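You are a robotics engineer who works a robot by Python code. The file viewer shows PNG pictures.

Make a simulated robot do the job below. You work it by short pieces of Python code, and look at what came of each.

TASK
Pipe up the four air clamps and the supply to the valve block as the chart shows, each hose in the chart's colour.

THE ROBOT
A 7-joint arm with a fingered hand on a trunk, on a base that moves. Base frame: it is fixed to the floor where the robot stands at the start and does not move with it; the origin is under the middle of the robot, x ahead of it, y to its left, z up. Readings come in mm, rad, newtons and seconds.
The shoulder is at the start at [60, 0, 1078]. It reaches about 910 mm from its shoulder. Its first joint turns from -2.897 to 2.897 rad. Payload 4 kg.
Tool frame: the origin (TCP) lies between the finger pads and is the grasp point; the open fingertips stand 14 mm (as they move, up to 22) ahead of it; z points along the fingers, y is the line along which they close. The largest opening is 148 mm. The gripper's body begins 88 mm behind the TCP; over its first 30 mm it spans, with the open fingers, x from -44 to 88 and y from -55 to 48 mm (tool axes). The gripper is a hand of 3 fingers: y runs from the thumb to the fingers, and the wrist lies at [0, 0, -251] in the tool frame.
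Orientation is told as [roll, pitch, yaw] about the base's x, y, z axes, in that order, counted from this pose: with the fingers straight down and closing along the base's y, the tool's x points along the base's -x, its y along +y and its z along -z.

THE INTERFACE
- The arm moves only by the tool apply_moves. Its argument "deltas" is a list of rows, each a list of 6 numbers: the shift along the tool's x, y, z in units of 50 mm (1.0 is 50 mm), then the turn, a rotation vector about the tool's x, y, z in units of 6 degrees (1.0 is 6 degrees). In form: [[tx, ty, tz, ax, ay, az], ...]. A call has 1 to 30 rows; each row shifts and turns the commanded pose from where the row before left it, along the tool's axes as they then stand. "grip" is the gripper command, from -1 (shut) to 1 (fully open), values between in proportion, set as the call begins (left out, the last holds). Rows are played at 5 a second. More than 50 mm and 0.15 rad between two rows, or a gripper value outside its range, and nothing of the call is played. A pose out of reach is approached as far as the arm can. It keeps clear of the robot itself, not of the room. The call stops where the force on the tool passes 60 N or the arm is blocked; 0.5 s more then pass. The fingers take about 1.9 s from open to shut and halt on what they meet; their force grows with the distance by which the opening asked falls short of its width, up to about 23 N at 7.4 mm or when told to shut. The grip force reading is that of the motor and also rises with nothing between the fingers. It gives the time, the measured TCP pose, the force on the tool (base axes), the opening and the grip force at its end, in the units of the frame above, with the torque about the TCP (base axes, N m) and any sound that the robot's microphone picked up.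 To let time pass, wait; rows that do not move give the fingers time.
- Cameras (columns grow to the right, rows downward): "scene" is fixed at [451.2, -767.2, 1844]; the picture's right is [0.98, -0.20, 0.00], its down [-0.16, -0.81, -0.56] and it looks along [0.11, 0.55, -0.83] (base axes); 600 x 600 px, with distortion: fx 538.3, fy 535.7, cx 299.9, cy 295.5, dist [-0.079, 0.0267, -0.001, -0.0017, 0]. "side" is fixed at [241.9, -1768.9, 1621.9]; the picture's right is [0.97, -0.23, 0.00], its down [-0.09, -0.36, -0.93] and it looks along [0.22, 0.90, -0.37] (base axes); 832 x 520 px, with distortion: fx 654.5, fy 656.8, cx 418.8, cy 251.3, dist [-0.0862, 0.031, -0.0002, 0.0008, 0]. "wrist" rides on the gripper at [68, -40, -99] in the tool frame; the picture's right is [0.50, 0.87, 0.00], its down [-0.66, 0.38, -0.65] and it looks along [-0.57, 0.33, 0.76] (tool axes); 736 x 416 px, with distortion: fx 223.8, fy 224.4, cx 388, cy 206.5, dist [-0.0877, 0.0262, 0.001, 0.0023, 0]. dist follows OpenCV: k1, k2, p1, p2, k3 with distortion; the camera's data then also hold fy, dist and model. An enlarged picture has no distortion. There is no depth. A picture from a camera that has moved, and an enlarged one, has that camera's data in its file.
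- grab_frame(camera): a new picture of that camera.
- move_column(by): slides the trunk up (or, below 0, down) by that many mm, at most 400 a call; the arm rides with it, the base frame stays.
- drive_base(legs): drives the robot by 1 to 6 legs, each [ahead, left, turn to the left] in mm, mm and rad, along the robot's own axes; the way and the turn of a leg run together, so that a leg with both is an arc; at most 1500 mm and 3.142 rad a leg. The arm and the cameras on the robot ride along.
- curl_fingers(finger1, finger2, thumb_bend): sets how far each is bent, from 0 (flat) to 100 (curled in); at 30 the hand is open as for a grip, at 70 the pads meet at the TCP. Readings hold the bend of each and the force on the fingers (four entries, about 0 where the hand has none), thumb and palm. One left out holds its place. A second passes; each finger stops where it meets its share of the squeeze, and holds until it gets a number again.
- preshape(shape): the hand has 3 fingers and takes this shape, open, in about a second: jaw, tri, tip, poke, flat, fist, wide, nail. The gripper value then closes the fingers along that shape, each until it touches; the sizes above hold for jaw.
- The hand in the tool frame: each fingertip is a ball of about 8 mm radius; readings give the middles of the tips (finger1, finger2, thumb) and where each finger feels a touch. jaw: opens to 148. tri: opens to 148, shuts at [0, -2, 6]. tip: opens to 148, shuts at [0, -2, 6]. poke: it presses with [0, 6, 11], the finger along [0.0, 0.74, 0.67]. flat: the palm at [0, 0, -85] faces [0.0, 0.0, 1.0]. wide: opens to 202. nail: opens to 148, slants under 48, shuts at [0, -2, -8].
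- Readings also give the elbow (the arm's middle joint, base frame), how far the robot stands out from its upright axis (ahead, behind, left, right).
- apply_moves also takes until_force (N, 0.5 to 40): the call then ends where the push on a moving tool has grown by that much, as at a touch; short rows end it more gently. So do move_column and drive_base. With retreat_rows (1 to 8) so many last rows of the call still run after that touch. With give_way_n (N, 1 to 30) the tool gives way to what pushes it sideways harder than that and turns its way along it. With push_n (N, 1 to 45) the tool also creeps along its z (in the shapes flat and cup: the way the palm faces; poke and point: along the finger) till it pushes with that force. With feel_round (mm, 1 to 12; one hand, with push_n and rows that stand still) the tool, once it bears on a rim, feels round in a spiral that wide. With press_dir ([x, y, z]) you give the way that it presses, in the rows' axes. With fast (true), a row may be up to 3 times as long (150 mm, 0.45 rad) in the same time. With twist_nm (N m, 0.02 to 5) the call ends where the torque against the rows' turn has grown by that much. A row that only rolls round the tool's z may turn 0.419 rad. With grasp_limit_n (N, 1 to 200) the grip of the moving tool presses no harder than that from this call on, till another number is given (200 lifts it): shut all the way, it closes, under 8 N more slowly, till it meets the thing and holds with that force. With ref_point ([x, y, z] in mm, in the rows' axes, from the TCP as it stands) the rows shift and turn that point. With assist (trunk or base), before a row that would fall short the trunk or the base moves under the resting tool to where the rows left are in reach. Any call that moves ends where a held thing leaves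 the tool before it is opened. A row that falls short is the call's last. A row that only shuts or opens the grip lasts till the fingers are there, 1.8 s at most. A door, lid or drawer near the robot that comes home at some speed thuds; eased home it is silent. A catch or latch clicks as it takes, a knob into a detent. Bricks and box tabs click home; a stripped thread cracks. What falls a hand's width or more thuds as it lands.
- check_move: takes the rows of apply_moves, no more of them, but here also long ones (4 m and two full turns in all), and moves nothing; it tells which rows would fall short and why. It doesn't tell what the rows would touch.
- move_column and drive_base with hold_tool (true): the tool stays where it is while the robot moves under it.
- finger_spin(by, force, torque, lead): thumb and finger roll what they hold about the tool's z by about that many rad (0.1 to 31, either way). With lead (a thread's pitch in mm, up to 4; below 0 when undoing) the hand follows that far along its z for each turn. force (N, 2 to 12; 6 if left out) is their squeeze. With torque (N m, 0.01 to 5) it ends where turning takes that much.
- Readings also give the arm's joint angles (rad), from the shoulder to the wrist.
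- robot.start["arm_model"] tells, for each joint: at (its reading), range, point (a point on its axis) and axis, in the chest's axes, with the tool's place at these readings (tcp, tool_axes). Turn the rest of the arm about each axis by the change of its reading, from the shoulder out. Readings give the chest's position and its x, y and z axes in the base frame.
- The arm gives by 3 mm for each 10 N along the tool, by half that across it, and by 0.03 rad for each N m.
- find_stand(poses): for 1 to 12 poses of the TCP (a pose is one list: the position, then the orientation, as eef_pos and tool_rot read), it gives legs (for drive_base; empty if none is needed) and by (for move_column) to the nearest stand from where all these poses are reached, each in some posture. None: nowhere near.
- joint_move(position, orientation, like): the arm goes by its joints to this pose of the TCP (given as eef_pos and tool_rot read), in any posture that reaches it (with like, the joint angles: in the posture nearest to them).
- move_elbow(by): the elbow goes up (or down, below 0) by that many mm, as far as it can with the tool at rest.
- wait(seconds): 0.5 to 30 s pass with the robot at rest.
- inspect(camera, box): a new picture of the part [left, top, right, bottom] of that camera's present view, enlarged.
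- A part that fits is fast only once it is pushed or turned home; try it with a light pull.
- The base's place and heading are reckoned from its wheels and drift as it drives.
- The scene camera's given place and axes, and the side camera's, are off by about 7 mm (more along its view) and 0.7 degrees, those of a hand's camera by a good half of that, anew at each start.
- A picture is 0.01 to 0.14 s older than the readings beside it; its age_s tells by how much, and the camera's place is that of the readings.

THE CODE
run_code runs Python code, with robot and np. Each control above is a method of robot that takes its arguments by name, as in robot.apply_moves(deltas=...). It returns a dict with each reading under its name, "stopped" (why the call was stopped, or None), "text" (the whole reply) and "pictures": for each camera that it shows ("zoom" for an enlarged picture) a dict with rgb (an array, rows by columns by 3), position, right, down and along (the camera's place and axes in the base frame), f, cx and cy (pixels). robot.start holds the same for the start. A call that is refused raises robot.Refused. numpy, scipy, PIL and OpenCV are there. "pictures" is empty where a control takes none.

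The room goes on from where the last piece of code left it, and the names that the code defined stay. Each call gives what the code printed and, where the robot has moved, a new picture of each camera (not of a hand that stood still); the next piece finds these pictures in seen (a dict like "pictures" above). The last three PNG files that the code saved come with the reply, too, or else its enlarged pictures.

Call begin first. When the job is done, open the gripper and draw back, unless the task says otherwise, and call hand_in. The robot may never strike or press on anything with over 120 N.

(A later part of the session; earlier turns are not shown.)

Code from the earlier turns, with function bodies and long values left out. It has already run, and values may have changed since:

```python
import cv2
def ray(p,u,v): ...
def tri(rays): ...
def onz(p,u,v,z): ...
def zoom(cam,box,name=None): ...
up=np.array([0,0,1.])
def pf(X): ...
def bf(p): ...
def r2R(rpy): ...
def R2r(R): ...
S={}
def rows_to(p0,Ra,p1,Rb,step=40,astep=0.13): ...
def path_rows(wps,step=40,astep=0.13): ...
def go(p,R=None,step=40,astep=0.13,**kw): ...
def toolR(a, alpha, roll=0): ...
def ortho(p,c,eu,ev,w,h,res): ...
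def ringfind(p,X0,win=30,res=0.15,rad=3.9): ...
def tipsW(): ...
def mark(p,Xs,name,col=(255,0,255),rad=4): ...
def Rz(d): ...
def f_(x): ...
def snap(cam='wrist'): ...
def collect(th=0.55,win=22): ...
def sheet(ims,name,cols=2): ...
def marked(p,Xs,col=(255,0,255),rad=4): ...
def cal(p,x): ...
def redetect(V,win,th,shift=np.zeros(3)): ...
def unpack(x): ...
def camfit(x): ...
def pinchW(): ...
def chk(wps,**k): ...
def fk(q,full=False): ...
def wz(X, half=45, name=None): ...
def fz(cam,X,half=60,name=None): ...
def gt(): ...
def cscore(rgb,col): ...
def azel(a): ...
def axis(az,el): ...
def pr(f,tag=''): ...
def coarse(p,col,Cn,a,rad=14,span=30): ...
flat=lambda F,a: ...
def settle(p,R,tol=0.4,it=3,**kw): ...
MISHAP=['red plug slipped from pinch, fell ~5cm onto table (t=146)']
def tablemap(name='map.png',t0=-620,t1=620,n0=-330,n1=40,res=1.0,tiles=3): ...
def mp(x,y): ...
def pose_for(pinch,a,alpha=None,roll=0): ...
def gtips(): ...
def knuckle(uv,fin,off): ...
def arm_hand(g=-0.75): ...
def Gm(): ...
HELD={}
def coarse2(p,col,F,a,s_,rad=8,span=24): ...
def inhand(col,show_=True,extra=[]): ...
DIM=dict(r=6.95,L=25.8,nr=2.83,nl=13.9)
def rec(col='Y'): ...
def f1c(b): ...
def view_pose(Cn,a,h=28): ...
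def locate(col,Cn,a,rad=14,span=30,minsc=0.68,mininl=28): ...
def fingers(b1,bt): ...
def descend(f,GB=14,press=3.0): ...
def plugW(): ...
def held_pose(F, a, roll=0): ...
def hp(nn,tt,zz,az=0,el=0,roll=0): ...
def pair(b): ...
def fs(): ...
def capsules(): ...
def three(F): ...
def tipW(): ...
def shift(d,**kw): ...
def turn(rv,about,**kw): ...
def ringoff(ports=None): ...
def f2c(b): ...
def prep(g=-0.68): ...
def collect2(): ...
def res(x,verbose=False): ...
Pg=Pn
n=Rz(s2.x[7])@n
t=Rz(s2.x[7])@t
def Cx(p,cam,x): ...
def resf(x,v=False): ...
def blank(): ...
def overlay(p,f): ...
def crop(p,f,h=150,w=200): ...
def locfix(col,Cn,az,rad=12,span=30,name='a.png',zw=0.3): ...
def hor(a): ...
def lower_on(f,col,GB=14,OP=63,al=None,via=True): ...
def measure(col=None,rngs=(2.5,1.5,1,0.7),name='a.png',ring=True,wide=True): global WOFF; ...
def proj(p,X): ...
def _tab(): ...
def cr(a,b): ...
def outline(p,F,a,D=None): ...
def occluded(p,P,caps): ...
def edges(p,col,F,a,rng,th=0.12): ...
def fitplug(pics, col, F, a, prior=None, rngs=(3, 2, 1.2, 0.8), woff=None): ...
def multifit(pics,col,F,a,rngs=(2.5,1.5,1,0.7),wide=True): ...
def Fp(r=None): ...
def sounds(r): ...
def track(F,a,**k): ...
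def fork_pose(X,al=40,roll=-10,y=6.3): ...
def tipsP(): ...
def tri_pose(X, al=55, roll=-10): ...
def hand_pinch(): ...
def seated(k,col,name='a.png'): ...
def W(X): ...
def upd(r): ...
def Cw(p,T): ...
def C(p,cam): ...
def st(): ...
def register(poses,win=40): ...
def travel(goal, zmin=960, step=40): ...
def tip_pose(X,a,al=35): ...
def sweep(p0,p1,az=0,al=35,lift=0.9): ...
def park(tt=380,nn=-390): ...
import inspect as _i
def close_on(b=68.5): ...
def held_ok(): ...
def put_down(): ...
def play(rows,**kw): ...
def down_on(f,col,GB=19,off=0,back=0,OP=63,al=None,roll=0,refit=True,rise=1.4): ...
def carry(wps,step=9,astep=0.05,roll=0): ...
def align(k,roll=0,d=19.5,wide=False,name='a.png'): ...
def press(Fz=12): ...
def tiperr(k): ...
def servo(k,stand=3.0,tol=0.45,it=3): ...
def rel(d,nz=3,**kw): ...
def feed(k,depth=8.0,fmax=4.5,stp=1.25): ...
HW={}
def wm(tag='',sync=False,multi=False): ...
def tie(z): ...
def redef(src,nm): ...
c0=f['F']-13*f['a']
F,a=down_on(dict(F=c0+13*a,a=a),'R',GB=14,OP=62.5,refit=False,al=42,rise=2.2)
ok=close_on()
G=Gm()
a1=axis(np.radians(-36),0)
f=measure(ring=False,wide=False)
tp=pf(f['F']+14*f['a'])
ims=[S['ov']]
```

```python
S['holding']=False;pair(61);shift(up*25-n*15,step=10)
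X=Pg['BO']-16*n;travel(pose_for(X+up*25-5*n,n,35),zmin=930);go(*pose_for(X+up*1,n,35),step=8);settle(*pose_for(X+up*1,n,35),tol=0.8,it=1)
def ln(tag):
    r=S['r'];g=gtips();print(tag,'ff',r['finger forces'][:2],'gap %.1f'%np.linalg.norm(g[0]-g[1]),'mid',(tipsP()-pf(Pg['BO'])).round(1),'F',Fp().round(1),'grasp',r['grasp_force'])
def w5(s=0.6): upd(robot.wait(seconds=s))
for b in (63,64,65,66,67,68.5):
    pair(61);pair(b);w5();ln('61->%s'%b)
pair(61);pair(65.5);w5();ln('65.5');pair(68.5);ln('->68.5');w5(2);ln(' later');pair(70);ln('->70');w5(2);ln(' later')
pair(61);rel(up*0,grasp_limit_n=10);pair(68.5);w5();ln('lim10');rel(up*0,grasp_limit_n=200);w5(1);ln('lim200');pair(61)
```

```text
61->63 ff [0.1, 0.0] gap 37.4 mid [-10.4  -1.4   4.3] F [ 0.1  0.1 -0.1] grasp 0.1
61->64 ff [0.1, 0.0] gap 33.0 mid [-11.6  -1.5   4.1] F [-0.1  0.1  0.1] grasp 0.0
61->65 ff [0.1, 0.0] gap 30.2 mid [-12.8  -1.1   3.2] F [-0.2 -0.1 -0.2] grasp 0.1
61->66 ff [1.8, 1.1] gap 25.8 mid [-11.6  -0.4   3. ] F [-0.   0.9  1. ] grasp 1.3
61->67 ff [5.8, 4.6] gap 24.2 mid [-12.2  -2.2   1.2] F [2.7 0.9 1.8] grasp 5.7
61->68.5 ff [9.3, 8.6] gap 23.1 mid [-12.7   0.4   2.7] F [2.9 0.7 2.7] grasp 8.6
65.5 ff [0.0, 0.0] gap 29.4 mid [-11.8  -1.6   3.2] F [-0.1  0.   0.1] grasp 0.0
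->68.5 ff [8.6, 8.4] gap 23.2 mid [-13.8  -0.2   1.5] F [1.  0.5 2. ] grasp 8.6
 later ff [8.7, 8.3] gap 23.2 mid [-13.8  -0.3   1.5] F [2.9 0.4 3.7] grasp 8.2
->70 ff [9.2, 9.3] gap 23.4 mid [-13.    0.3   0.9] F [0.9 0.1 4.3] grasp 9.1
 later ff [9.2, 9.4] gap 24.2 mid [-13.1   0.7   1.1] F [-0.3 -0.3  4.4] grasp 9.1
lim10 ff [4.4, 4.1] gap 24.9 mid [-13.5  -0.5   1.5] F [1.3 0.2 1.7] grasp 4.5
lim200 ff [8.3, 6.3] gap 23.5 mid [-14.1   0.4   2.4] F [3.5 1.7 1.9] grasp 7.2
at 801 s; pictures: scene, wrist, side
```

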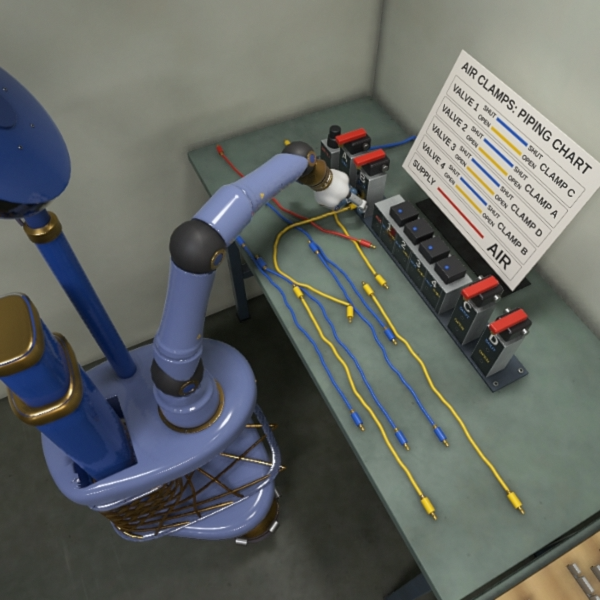

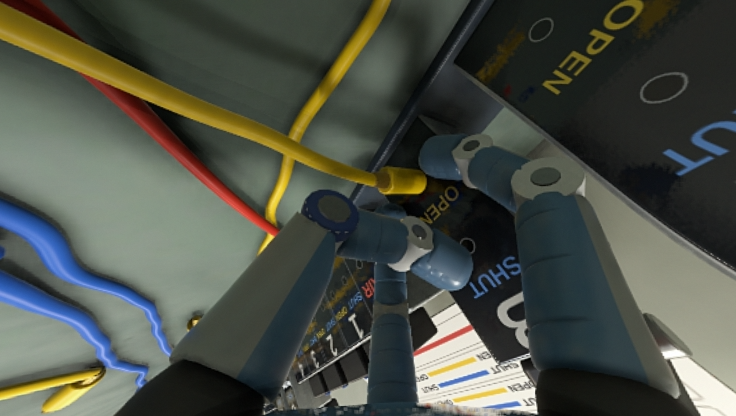

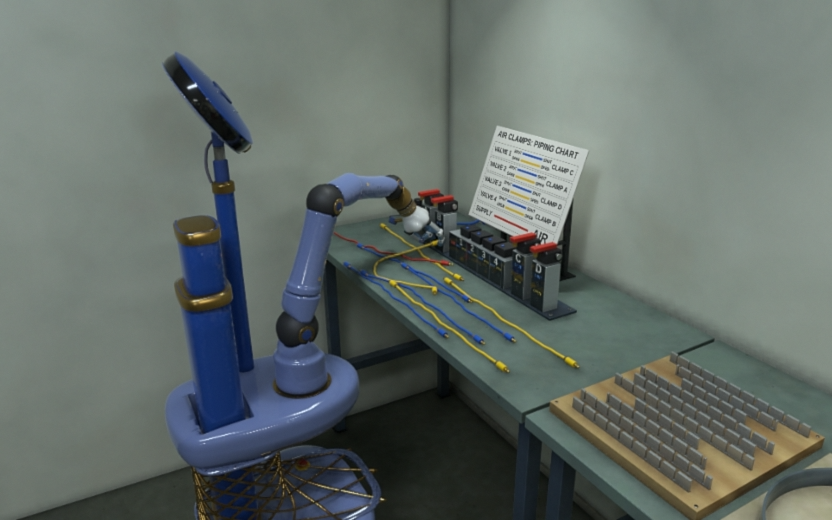

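```python
rel(-up*1.8)
x=-13.5
rel(-n*13);x-=13
for i in range(5):
    pair(62);pair(68.5);w5();ln('x %.1f'%x);print('    touch',S['r'].get('touch'));pair(62);rel(n*2.5);x+=2.5
rel(-n*7);pair(68.5);w5();ln('slide0')
for i in range(9):
    rel(n*1.2,nz=4);ln('  slide')
pair(61);shift(up*30-n*20,step=10);park();tablemap(t0=-100,t1=700,n0=-340,n1=40,res=0.8,tiles=2)
```

```text
x -26.5 ff [6.4, 6.2] gap 20.9 mid [-29.6  -0.4  -0.6] F [-3.3 -0.5  0.5] grasp 6.0
    touch [[6.2, 7.0, 7.6], [-4.8, 9.4, 8.9], None]
x -24.0 ff [9.0, 8.5] gap 25.0 mid [-24.9  -0.9  -1.7] F [3.  0.  1.3] grasp 8.7
    touch [[6.2, 5.6, 8.2], [-7.2, 5.7, 6.8], None]
x -21.5 ff [9.4, 8.8] gap 23.2 mid [-21.2   0.1  -1.9] F [3.6 0.5 1.8] grasp 9.2
    touch [[6.9, 5.8, 6.5], [-7.1, 6.0, 7.7], None]
x -19.0 ff [9.4, 9.0] gap 23.1 mid [-17.7   0.5  -1.2] F [3.5 0.6 1.7] grasp 9.8
    touch [[8.0, 5.7, 7.0], [-6.9, 5.6, 6.8], None]
x -16.5 ff [9.2, 9.0] gap 23.7 mid [-15.2  -0.9  -0.4] F [3.1 0.2 1.3] grasp 8.6
    touch [[6.7, 6.2, 6.4], [-6.8, 6.2, 7.7], None]
slide0 ff [8.6, 8.0] gap 24.4 mid [-21.2  -2.4  -0.8] F [3.3 0.3 2.3] grasp 8.7
  slide ff [8.7, 8.5] gap 24.4 mid [-20.9  -2.3  -0.9] F [1.5 0.2 2.8] grasp 8.5
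  slide ff [8.3, 8.8] gap 24.2 mid [-20.3  -0.9  -1.4] F [ 0.8 -0.8  2.7] grasp 8.4
  slide ff [9.2, 8.8] gap 24.2 mid [-20.3  -1.6  -2.4] F [-0.3  0.3  3.4] grasp 8.7
  slide ff [8.9, 9.1] gap 23.5 mid [-20.2   0.2  -2.1] F [-2.2 -0.7  3.5] grasp 9.0
  slide ff [9.2, 9.4] gap 24.5 mid [-18.6  -1.   -2.1] F [-3.9  0.1  3.7] grasp 9.7
  slide ff [9.3, 9.4] gap 25.3 mid [-18.8  -0.6  -2.2] F [-4.1 -0.6  3.3] grasp 9.1
  slide ff [9.5, 9.7] gap 24.3 mid [-19.8  -1.2  -2.6] F [-5.2 -0.6  3.1] grasp 9.6
  slide ff [9.4, 9.9] gap 23.6 mid [-19.3  -0.7  -1.2] F [-6.2 -0.4  3. ] grasp 9.7
  slide ff [9.8, 10.4] gap 23.6 mid [-19.4  -0.3  -2.8] F [-7.5 -0.3  4.7] grasp 10.2
at 845 s; pictures: scene, wrist, side, map.png
```

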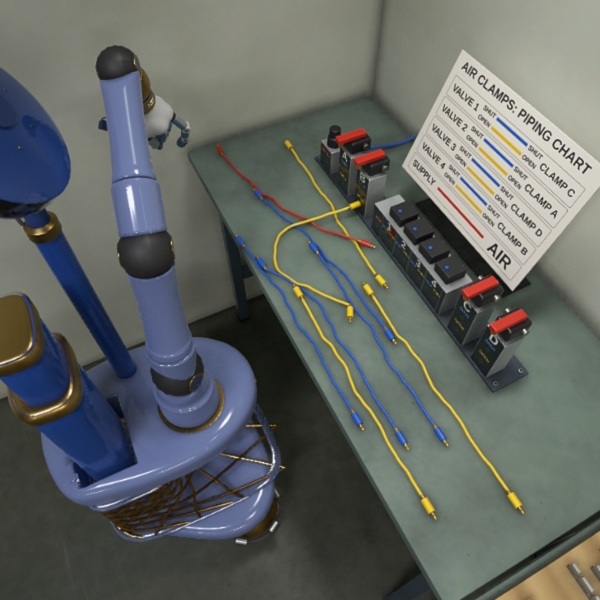

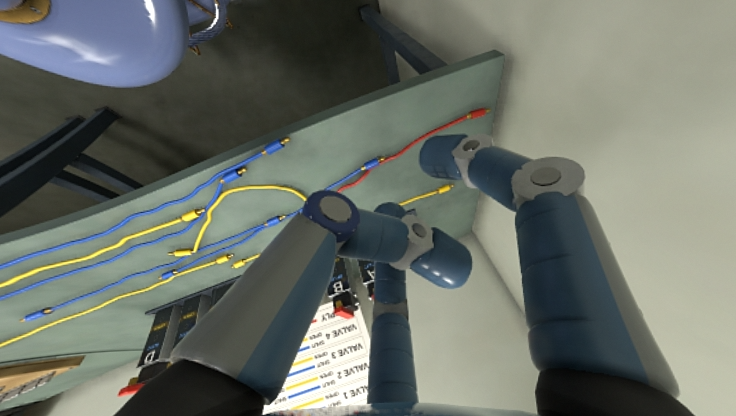

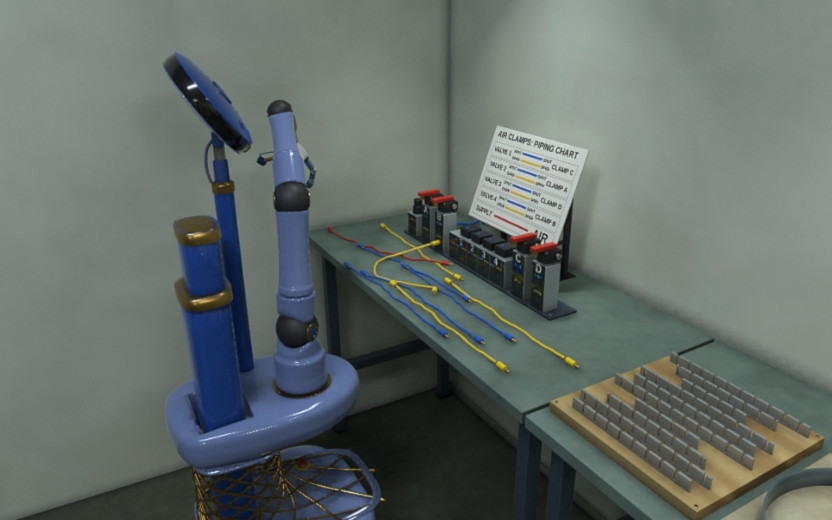

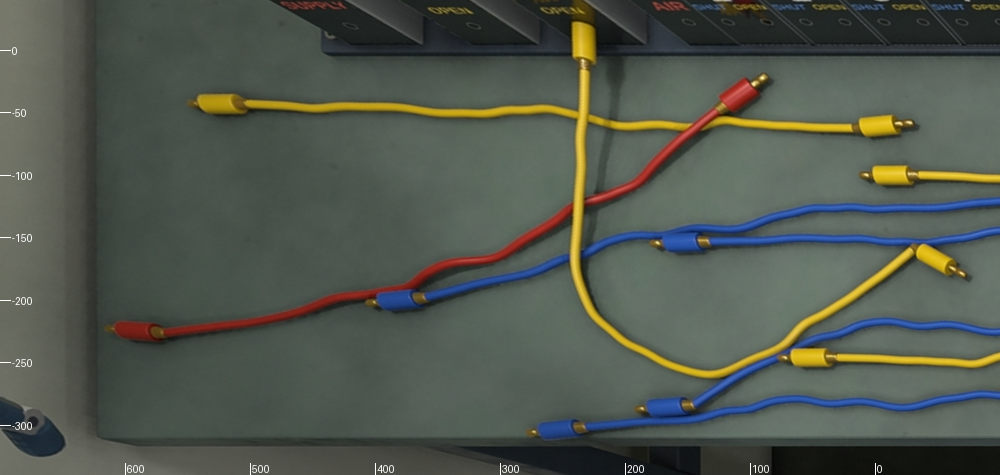

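```python
def glim(N): rel(up*0,nz=1,grasp_limit_n=N)
def close_on(b=68.5,minb=65.0):
    for i in range(3):
        r=pair(b);g=gtips();gap=np.linalg.norm(g[0]-g[1]);print('bend',r['bend'][:2],'ff',r['finger forces'][:2],'gap %.1f'%gap,'tips z',tipsW()[:2,2].round(1),'F',Fp().round(1))
        if gap<27.6: break
        pair(62.5);rel(up*0.7,nz=1)
    S['holding']=min(r['finger forces'][:2])>2.0;HW.clear();return S['holding']
def carry(wps,step=9,astep=0.05,roll=0):
    P_=[hp(w[0],w[1],w[2],w[3],0,w[4] if len(w)>4 else roll) for w in wps]
    tx=robot.check_move(deltas=path_rows(P_,step=150,astep=0.4))['text']
    if 'every row' not in tx: raise RuntimeError(tx)
    for w,P in zip(wps,P_):
        r=go(*P,step=step,astep=astep);g=gtips()
        print(w,'F',Fp().round(1),'ff',r['finger forces'][:2],'gap %.1f'%np.linalg.norm(g[0]-g[1]))
        if r['stopped']: raise RuntimeError(r['stopped'])
        if min(r['finger forces'][:2])<1.5 or np.linalg.norm(g[0]-g[1])<20.5: raise RuntimeError('lost it')
f=locfix('R',bf([-225,590,848]),83)
glim(11);F,a=down_on(f,'R',GB=16,rise=2.2)
if close_on():
    rel(up*10,step=3);wm(multi=True,sync=True)
    carry([(-190,590,860,80),(-140,575,860,72),(-105,545,860,66)]);wm(sync=True)
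    put_down();go(S['p']+up*50-t*40-n*40);park();tablemap(t0=-100,t1=700,n0=-340,n1=40,res=0.8,tiles=2)
```

```text
fix 0.70 F [-224.5  597.8  847.1] az/el [85.9 -1. ] [57, 48] 83 0.12
wrist F [-224.9  598.1  847.6] az/el [85.7 -0.2] [55] 47 0.1
down [[-244.8, 586.8, 851.2], [-209.3, 584.8, 850.3]] [ 0.1 -0.5  1.9] stopped in row 8: th
bend [66.0, 67.0] ff [5.5, 4.7] gap 25.1 tips z [850.6 850.5] F [0.  0.4 1.2]
Traceback (most recent call last):
  File "code110", line 20, in <module>
    rel(up*10,step=3);wm(multi=True,sync=True)
                      ~~^^^^^^^^^^^^^^^^^^^^^^
  File "code63", line 52, in fitplug
    J=np.stack([(np.concatenate([rs(x+e)*w_,ex(x+e)])-f0)/1e-3 for e in np.eye(8)*1e-3],1);x=x-np.linalg.lstsq(J,f0,rcond=None)[0]
                                                                                               ~~~~~~~~~~~~~~~^^^^^^^^^^^^^^^^^
numpy.linalg.LinAlgError: SVD did not converge in Linear Least Squares
at 859 s; pictures: scene, wrist, side, a.png
```

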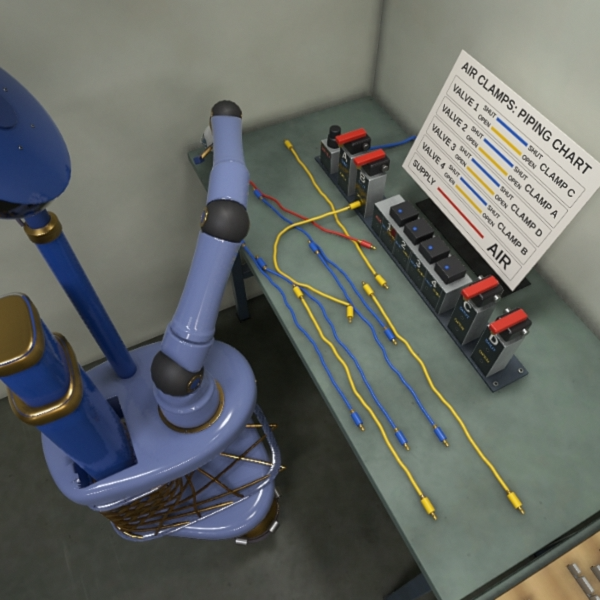

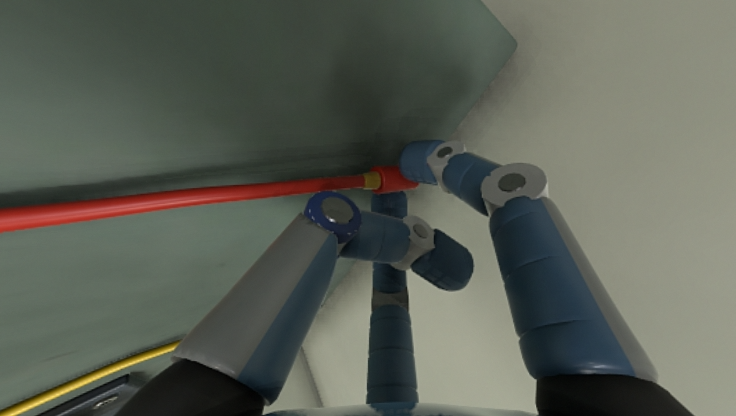

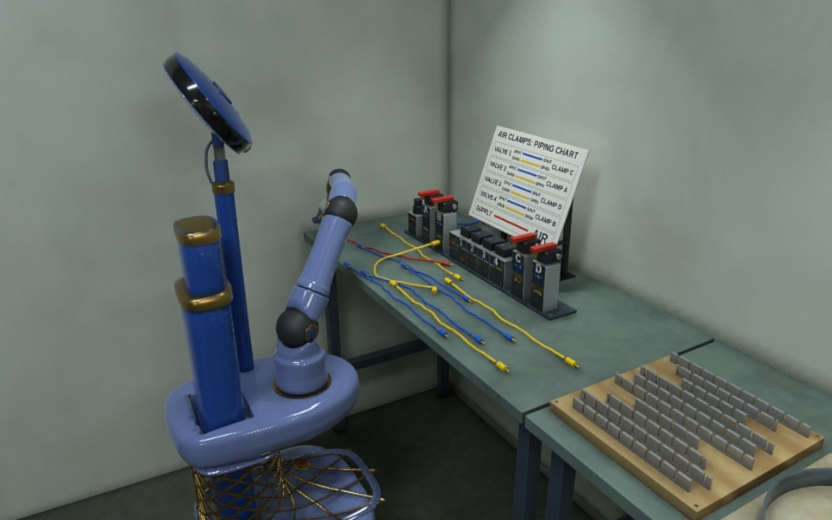

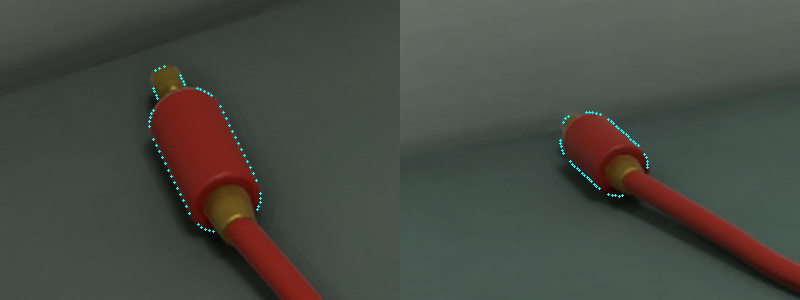

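```python
_fp0=fitplug
def fitplug(pics,col,F,a,**k):
    try:
        with np.errstate(all='ignore'): f=_fp0(pics,col,F,a,**k)
        if np.all(np.isfinite(f['F'])): return f
    except Exception: pass
    return dict(F=F.copy(),a=a.copy(),D=DIM,n=[0]*len(pics),inl=0,med=9,w=np.zeros(3))
src=_i.getsource(wm).replace("return [q[0]*0.25]","return [q[0]*0.3,(a_-a)@u_*3,(a_-a)@s_*2]");redef(src,'wm')
wm(multi=True,sync=True)
carry([(-190,590,860,80),(-140,575,860,72),(-105,545,860,66)]);wm(sync=True)
put_down();go(S['p']+up*50-t*40-n*40);park();tablemap(t0=-100,t1=700,n0=-340,n1=40,res=0.8,tiles=2)
```

```text
behind 12.2 side 0.8 low 3.5 yaw 7.5 alpha 34.5 inl 36 gap 24.2 ff [4.7, 4.3] F [-0.2  0.1 -0.3]
(-190, 590, 860, 80) F [ 0.8  0.4 -0.3] ff [4.5, 4.2] gap 24.2
(-140, 575, 860, 72) F [-0.5  1.1 -0.6] ff [4.5, 4.2] gap 24.2
(-105, 545, 860, 66) F [0.7 0.5 0. ] ff [4.5, 4.2] gap 24.2
 behind 11.9 side 1.1 low 3.3 yaw 5.8 alpha 33.5 inl 35 gap 24.2 ff [4.5, 4.2] F [0.7 0.5 0. ]
at 872 s; pictures: scene, wrist, side, map.png
```

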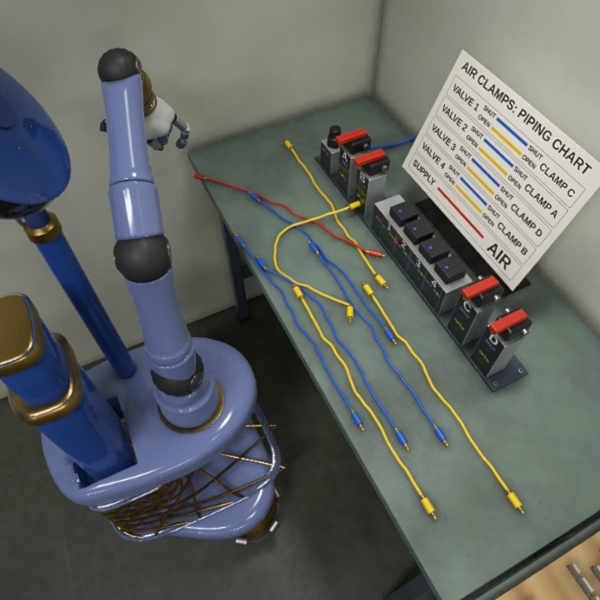

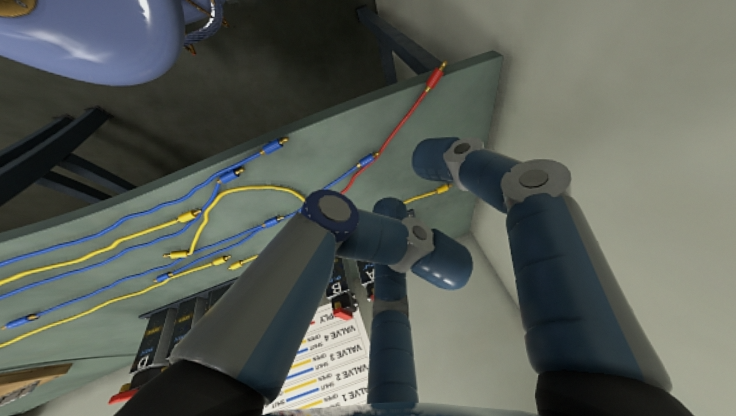

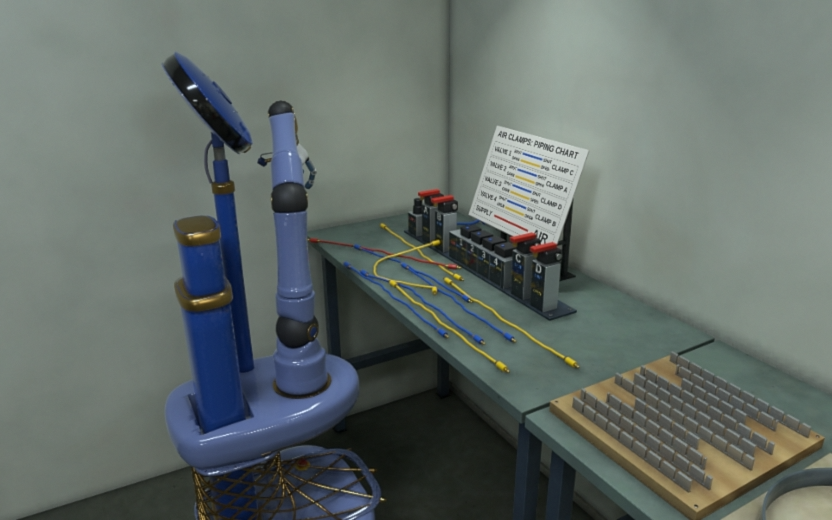

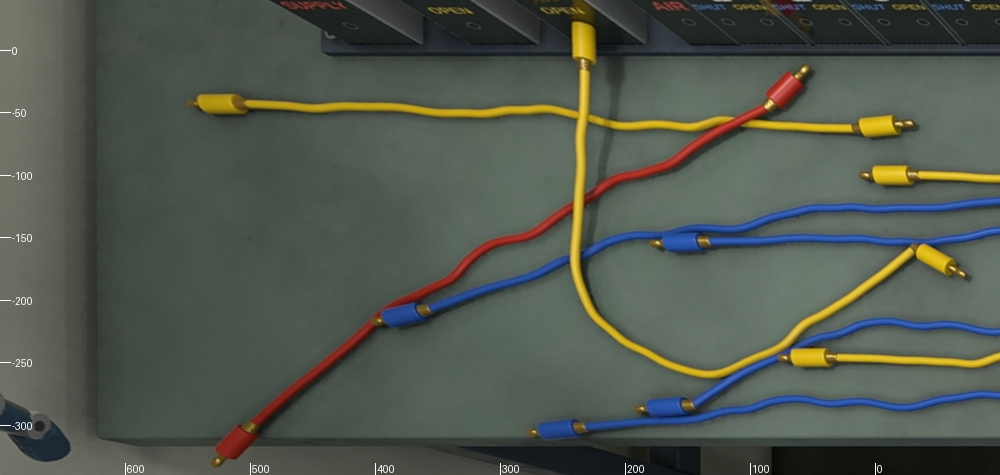

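```python
MISHAP.append('red hose sprang when released bent; its left plug swung to the front edge (did not fall)')
f=locfix('R',bf([-313,512,848]),130,zw=0.05)
F,a=down_on(f,'R',GB=17,rise=1.8)
if close_on():
    rel(up*8,step=3);wm(multi=True,sync=True)
    carry([(-255,558,858,115),(-192,582,858,103),(-140,594,856,95)]);wm(sync=True)
    sheet([S['ov'],cv2.resize(robot.grab_frame(camera='side')['pictures']['side']['rgb'][180:340,280:536],(768,480))],'b.png')
```

```text
fix 0.74 F [-322.9  517.4  846.6] az/el [1.361e+02 1.000e-01] [71, 68] 107 0.2
wrist F [-322.6  517.5  847. ] az/el [136.4   0.8] [58] 54 0.08
down [[-326.2, 495.8, 850.8], [-298.8, 523.8, 851.2]] [-0.4  0.1  1.9] stopped in row 9: th
bend [67.0, 65.0] ff [3.1, 6.2] gap 24.8 tips z [850.3 851. ] F [0.4 0.1 1.5]
 behind 17.0 side -0.7 low 1.3 yaw -11.6 alpha 42.4 inl 17 gap 24.9 ff [2.8, 3.0] F [ 0.3 -0.1 -0.3]
(-255, 558, 858, 115) F [-0.2 -0.2  0.3] ff [2.8, 3.0] gap 24.9
(-192, 582, 858, 103) F [ 0.4 -0.6 -0.9] ff [2.8, 3.0] gap 24.9
(-140, 594, 856, 95) F [ 0.8 -0.1  0. ] ff [2.8, 2.9] gap 24.9
 behind 18.8 side -0.7 low 1.9 yaw -15.3 alpha 45.1 inl 16 gap 24.9 ff [2.8, 2.9] F [ 0.8 -0.1  0. ]
at 890 s; pictures: scene, wrist, side, a.png, b.png
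```

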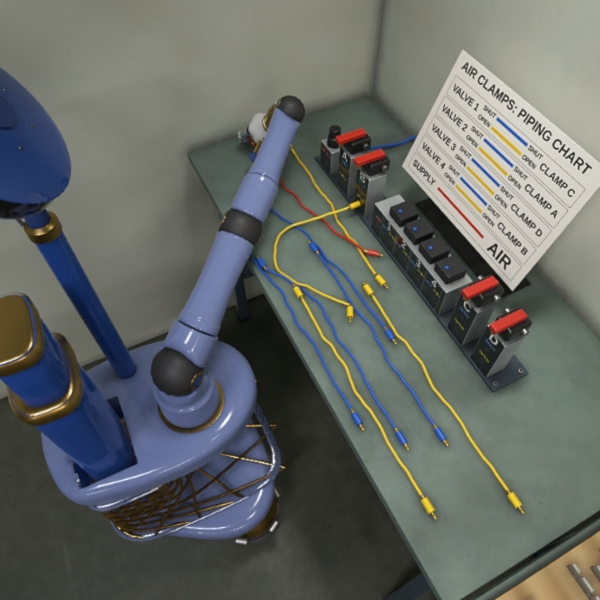

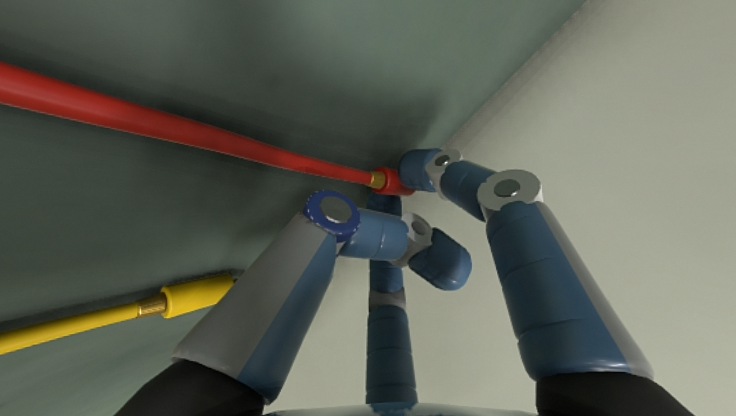

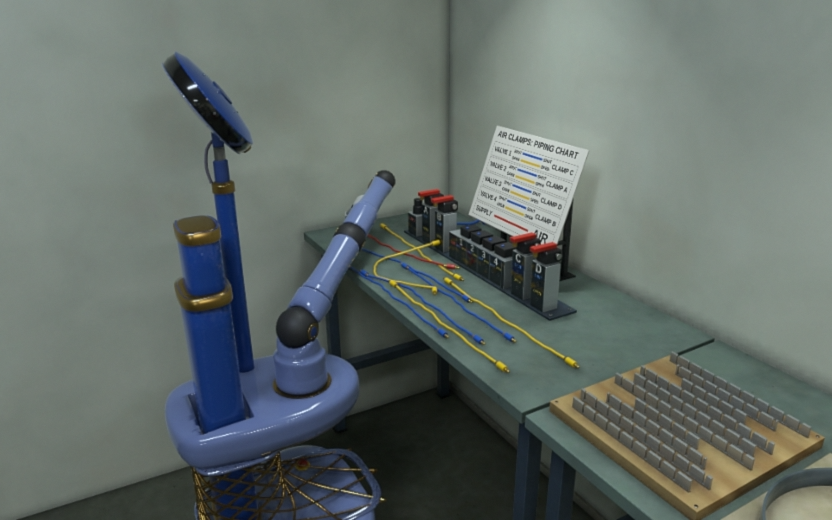

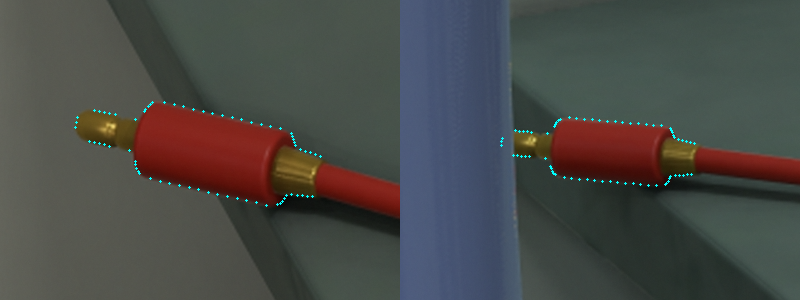

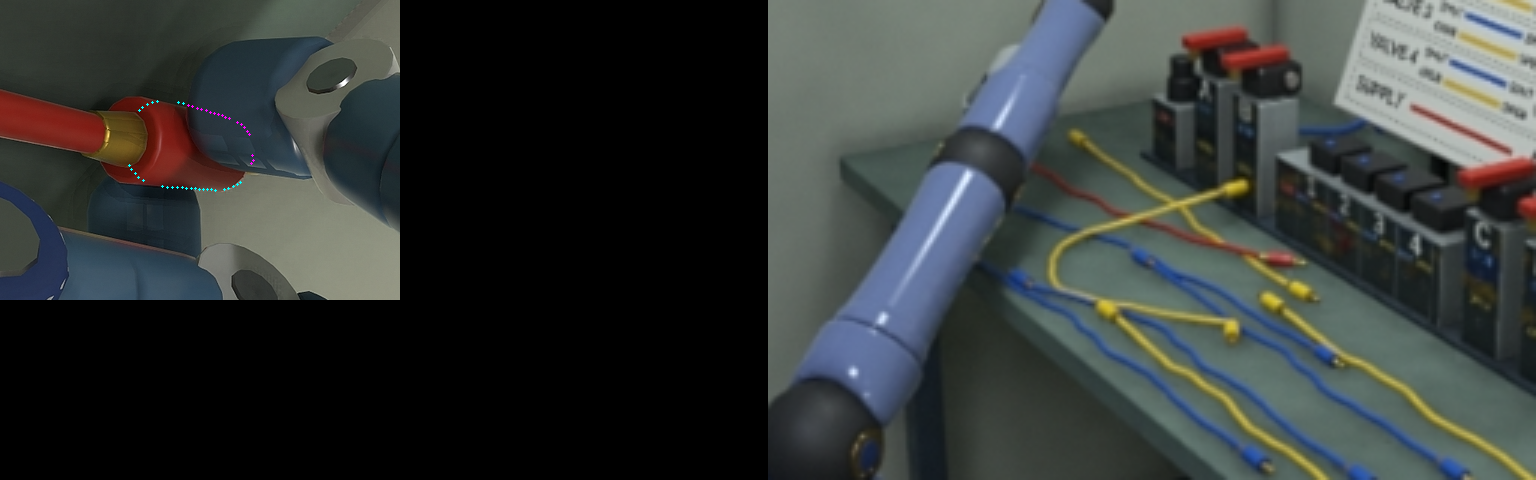

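```python
src=_i.getsource(wm).replace("for dz,yw,pt in ([(0,0,0),(2,0,0),(-2,0,0),(0,10,0),(0,-10,0),(0,0,10),(0,0,-10)] if multi else [(0,0,0)]):","for da,dz,yw,pt in ([(0,0,0,0),(-4,0,0,0),(4,0,0,0),(0,2,0,0),(0,-2,0,0),(0,0,10,0),(0,0,-10,0),(-4,0,8,-6),(-4,0,-8,0),(0,0,0,10),(0,0,0,-10)] if multi else [(0,0,0,0)]):").replace("c0+dz*u_+13*a2","c0+dz*u_+(13+da)*a2");redef(src,'wm')
wm(multi=True,sync=True)
r=upd(robot.apply_moves(deltas=path_rows([(S['p']-up*14,None)],step=1.5),until_force=1.5));rel(up*1)
S['holding']=False;pair(63);ims=[robot.grab_frame(camera='wrist')['pictures']['wrist']['rgb']];w5(2);ims.append(robot.grab_frame(camera='wrist')['pictures']['wrist']['rgb'])
rel(up*25,step=8);ims.append(robot.grab_frame(camera='wrist')['pictures']['wrist']['rgb']);w5(2);ims.append(robot.grab_frame(camera='wrist')['pictures']['wrist']['rgb'])
sheet([i[60:300,100:560] for i in ims],'b.png',4)
go(S['p']+up*50-t*40-n*40);park();tablemap(t0=-100,t1=700,n0=-340,n1=40,res=0.8,tiles=2)
```

```text
behind 12.1 side -0.7 low 1.9 yaw -7.0 alpha 38.0 inl 28 gap 24.9 ff [2.8, 2.9] F [ 0.8 -0.1  0. ]
at 903 s; pictures: scene, wrist, side, b.png, map.png
```

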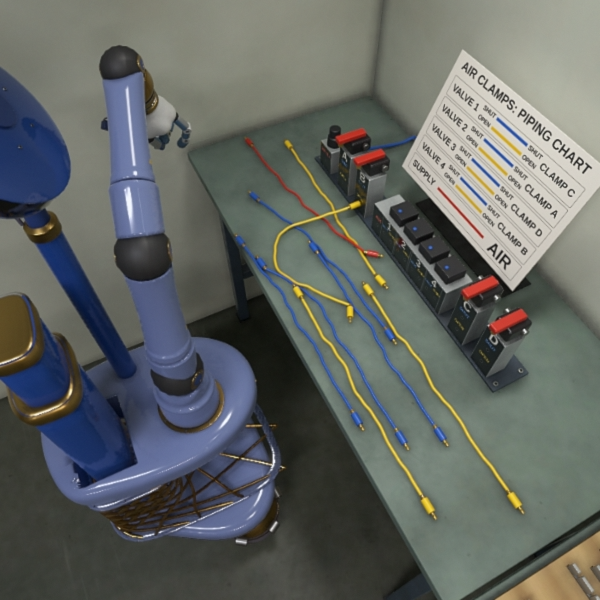

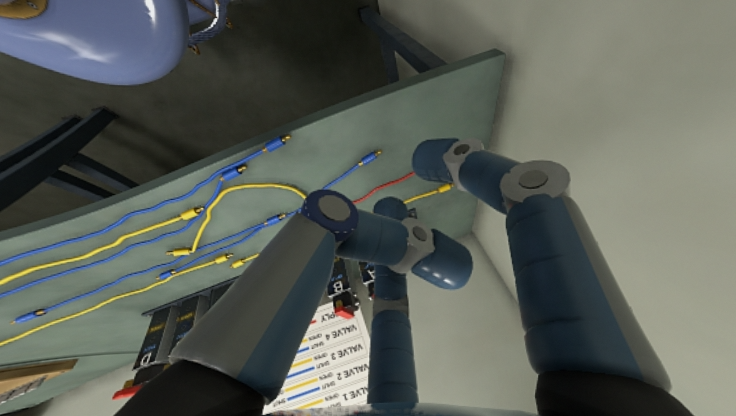

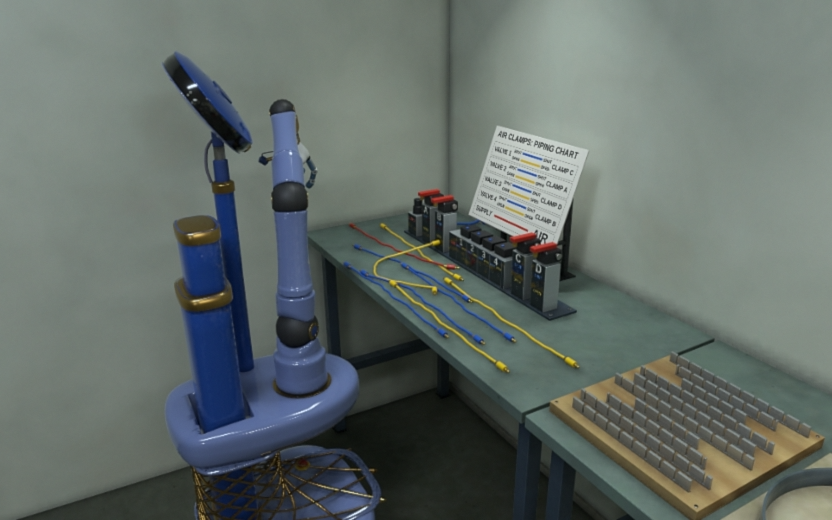

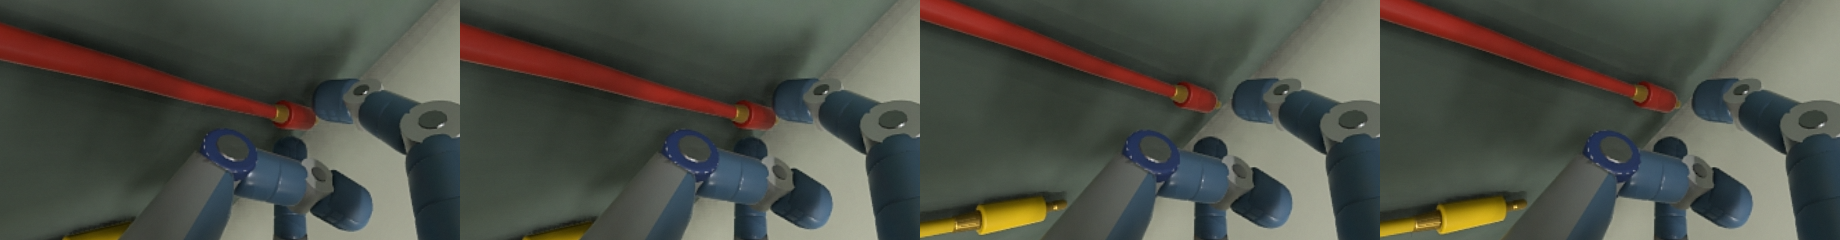

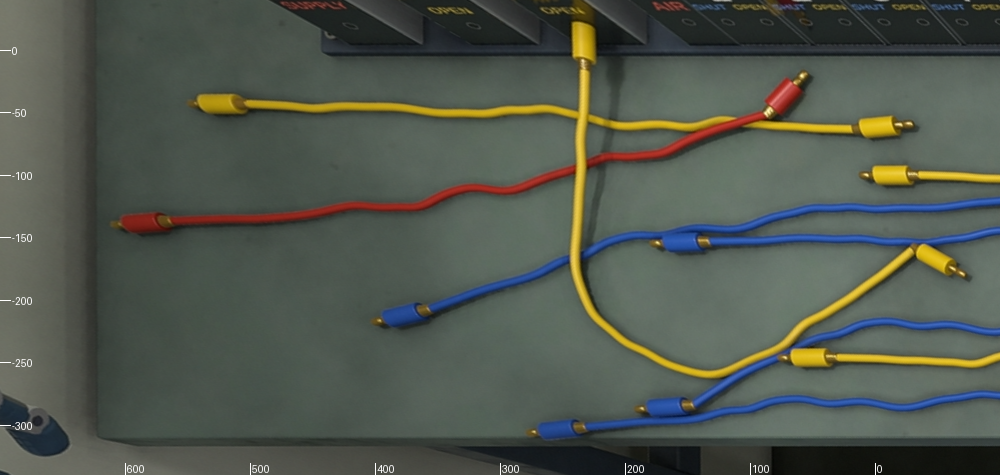

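```python
f=locfix('R',bf([-37,72,849]),-44,rad=14,zw=0.05)
c0=f['F']-13*f['a'];az0=np.degrees(azel(f['a'])[0]);a=axis(np.radians(max(az0,-36)),0)
glim(11);F,a=down_on(dict(F=c0+13*a,a=a),'R',GB=16,OP=63,refit=False,rise=2.0)
if close_on():
    rel(up*8-2*n,step=3);wm(multi=True,sync=True);f=measure(ring=False,wide=False)
```

```text
fix 0.82 F [-29.   62.2 847.8] az/el [-39.3  -4.5] [75, 75] 142 0.11
down [[-28.1, 82.2, 851.3], [-49.3, 53.0, 850.9]] [0.1 0.3 1.2] stopped in row 8: th
bend [65.0, 66.0] ff [4.2, 3.8] gap 26.3 tips z [850.2 851.3] F [-0.1  0.2  1.5]
 behind 15.1 side 0.2 low 1.9 yaw -5.1 alpha 37.6 inl 33 gap 24.0 ff [4.6, 4.4] F [-0.3 -0.1  0. ]
held F [-33.4  62.4 853.8] az/el [-41.8  -4.3] [31, 46, 35] 101 0.06
   tip [-23.   53.  852.7] yaw/alpha [-5.9 39.1] pinch behind 12.5 side 0.2 above 1.3 woff [0. 0. 0.]
at 917 s; pictures: scene, wrist, side, a.png
```

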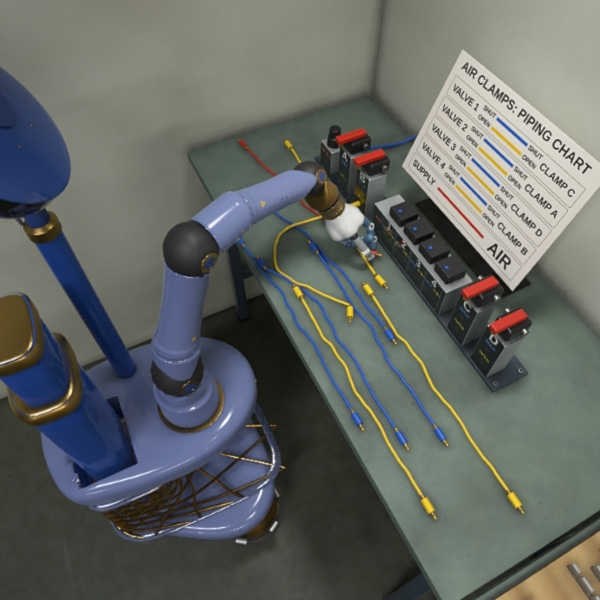

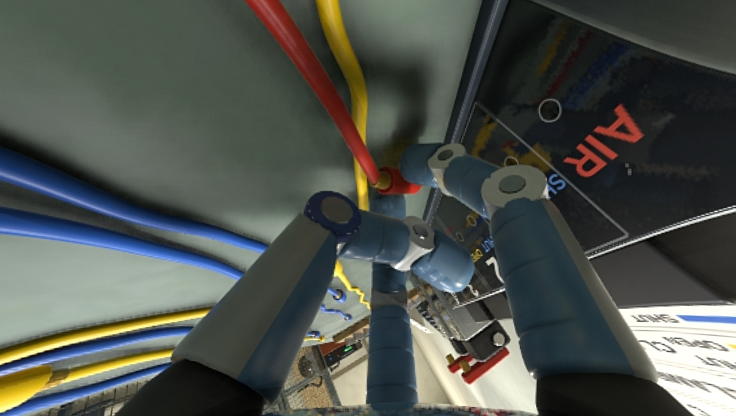

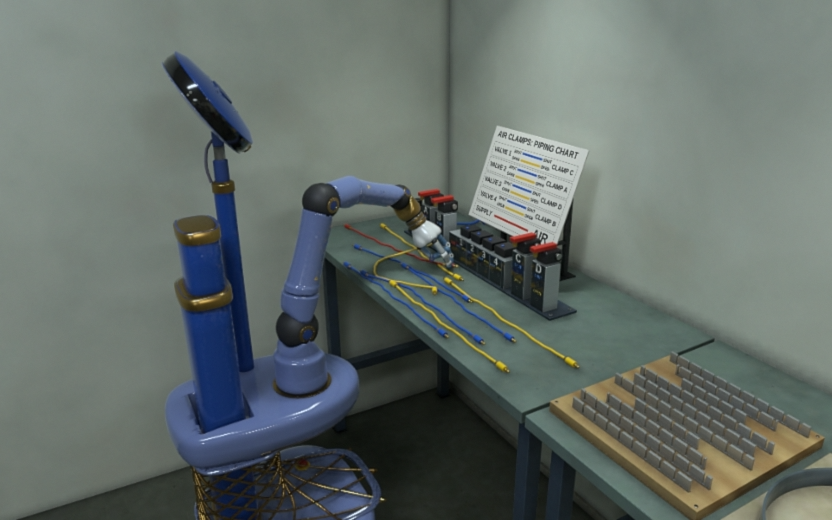

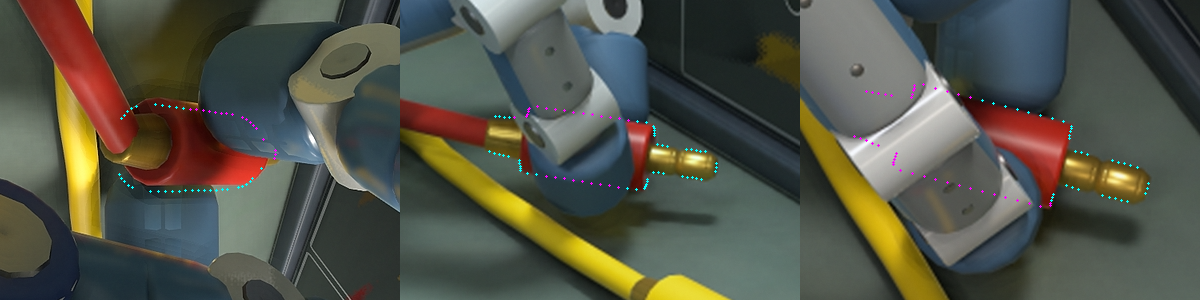

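```python
carry([(-30,70,858,-25)],step=5,astep=0.04);wm();i1=S['ov']
carry([(-20,85,858,-3)],step=5,astep=0.04);wm(sync=True);i2=S['ov'];f=measure(ring=False,wide=False);sheet([i1,i2],'b.png')
```

```text
(-30, 70, 858, -25) F [ 0.8 -0.  -0.6] ff [4.5, 4.5] gap 24.0
 behind 15.0 side 0.2 low 1.9 yaw -5.1 alpha 37.2 inl 27 gap 24.0 ff [4.5, 4.5] F [ 0.8 -0.  -0.6]
(-20, 85, 858, -3) F [ 0.5  0.2 -0.7] ff [4.5, 4.5] gap 24.0
 behind 14.7 side 0.3 low 1.8 yaw -4.6 alpha 36.8 inl 30 gap 24.0 ff [4.5, 4.5] F [ 0.5  0.2 -0.7]
held F [-19.2  86.4 858.5] az/el [-2.9  1.2] [29, 31, 24] 73 0.14
   tip [ -5.2  85.7 858.8] yaw/alpha [-5.7 38.1] pinch behind 13.0 side -2.1 above 2.8 woff [0. 0. 0.]
at 921 s; pictures: scene, wrist, side, a.png, b.png
```

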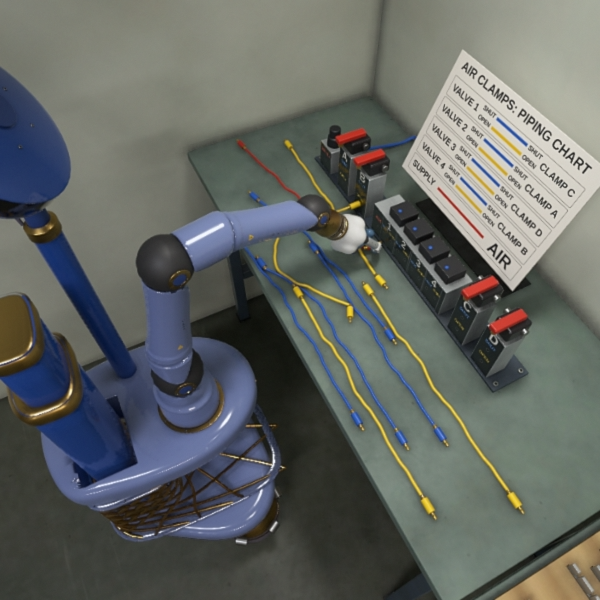

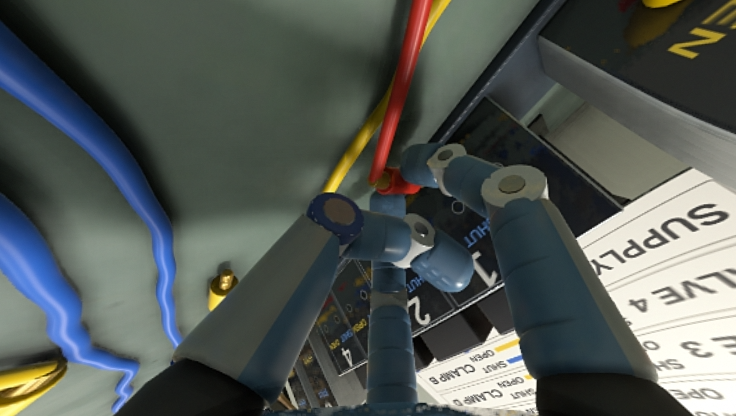

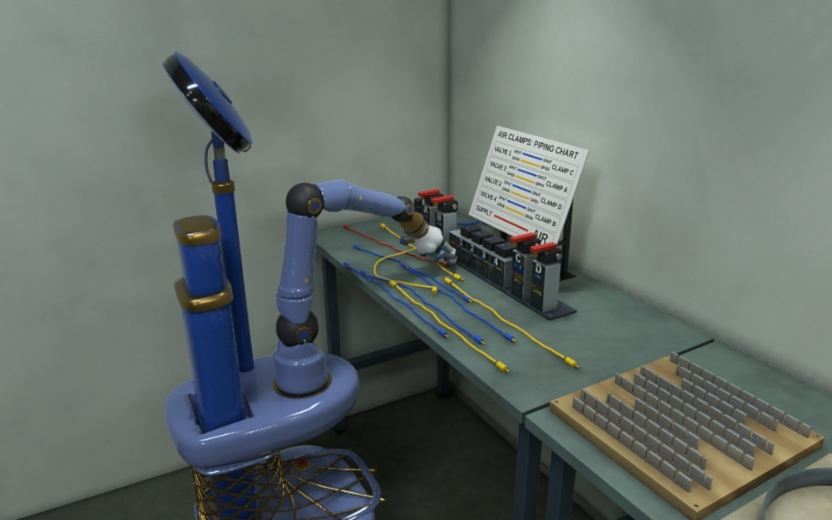

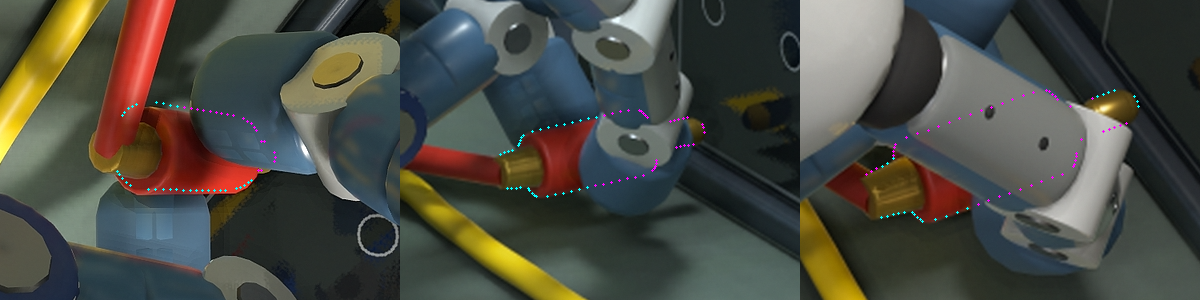

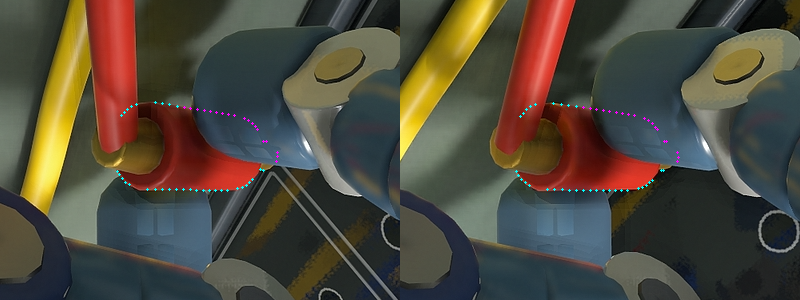

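```python
def ledge(Fmax=6.5,verbose=True):
    f=HELD['f'];tp=pf(f['F']+14*f['a']);rel(n*(-0.9-tp[0]),step=2,nz=1);rel(up*(854.0-tp[2]),step=2);ims=[]
    for i in range(10):
        rel(-up*1.2)
        if verbose: wm('tips z %s'%tipsW()[:2,2].round(1));ims.append(S['ov'])
        if min(S['r']['finger forces'][:2])<1.5: raise RuntimeError('lost')
        if Fp()[2]>Fmax: break
    return ims
ims=ledge();ims=[ims[0],ims[-1],cv2.resize(fz('side',pinchW(),36)['rgb'],(480,300))]
rel(up*8-n*1,step=2);rel(-n*5);wm('lifted',multi=True,sync=True);ims.append(S['ov']);sheet(ims,'b.png',4);f=measure(ring=False,wide=False)
```

```text
tips z [853.2 852.8] behind 14.5 side 0.4 low 1.7 yaw -4.7 alpha 37.3 inl 28 gap 24.0 ff [4.4, 4.5] F [-0.1 -0.2  0. ]
tips z [850.7 850.3] behind 14.3 side 0.6 low 1.5 yaw -4.1 alpha 35.1 inl 28 gap 24.0 ff [4.5, 4.7] F [ 0.   0.1 -0.3]
tips z [851.5 851.1] behind 14.0 side 0.7 low 1.3 yaw -4.3 alpha 32.9 inl 29 gap 24.0 ff [4.6, 4.8] F [-0.2 -0.2  0.2]
tips z [849.9 849.5] behind 14.1 side 0.8 low 1.0 yaw -4.4 alpha 32.1 inl 30 gap 24.0 ff [5.1, 6.2] F [-0.3  0.4  2.2]
tips z [849.6 850.2] behind 14.2 side 0.8 low 0.9 yaw -4.7 alpha 32.3 inl 30 gap 23.8 ff [5.4, 7.2] F [-1.6  0.5  4.9]
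tips z [851. 851.] behind 14.6 side 0.8 low 0.1 yaw -4.6 alpha 32.7 inl 31 gap 24.5 ff [5.7, 8.8] F [-1.2  0.8  6.9]
lifted behind 12.9 side -1.0 low 1.0 yaw -0.9 alpha 36.2 inl 28 gap 24.7 ff [3.7, 4.1] F [ 0.1  0.1 -0.3]
held F [-21.9  84.8 853.9] az/el [1.3 2.8] [29, 32, 29] 75 0.12
   tip [ -7.9  85.1 854.6] yaw/alpha [-1.4 36.3] pinch behind 12.7 side 0.3 above 1.9 woff [0. 0. 0.]
at 932 s; pictures: scene, wrist, side, b.png, a.png
```

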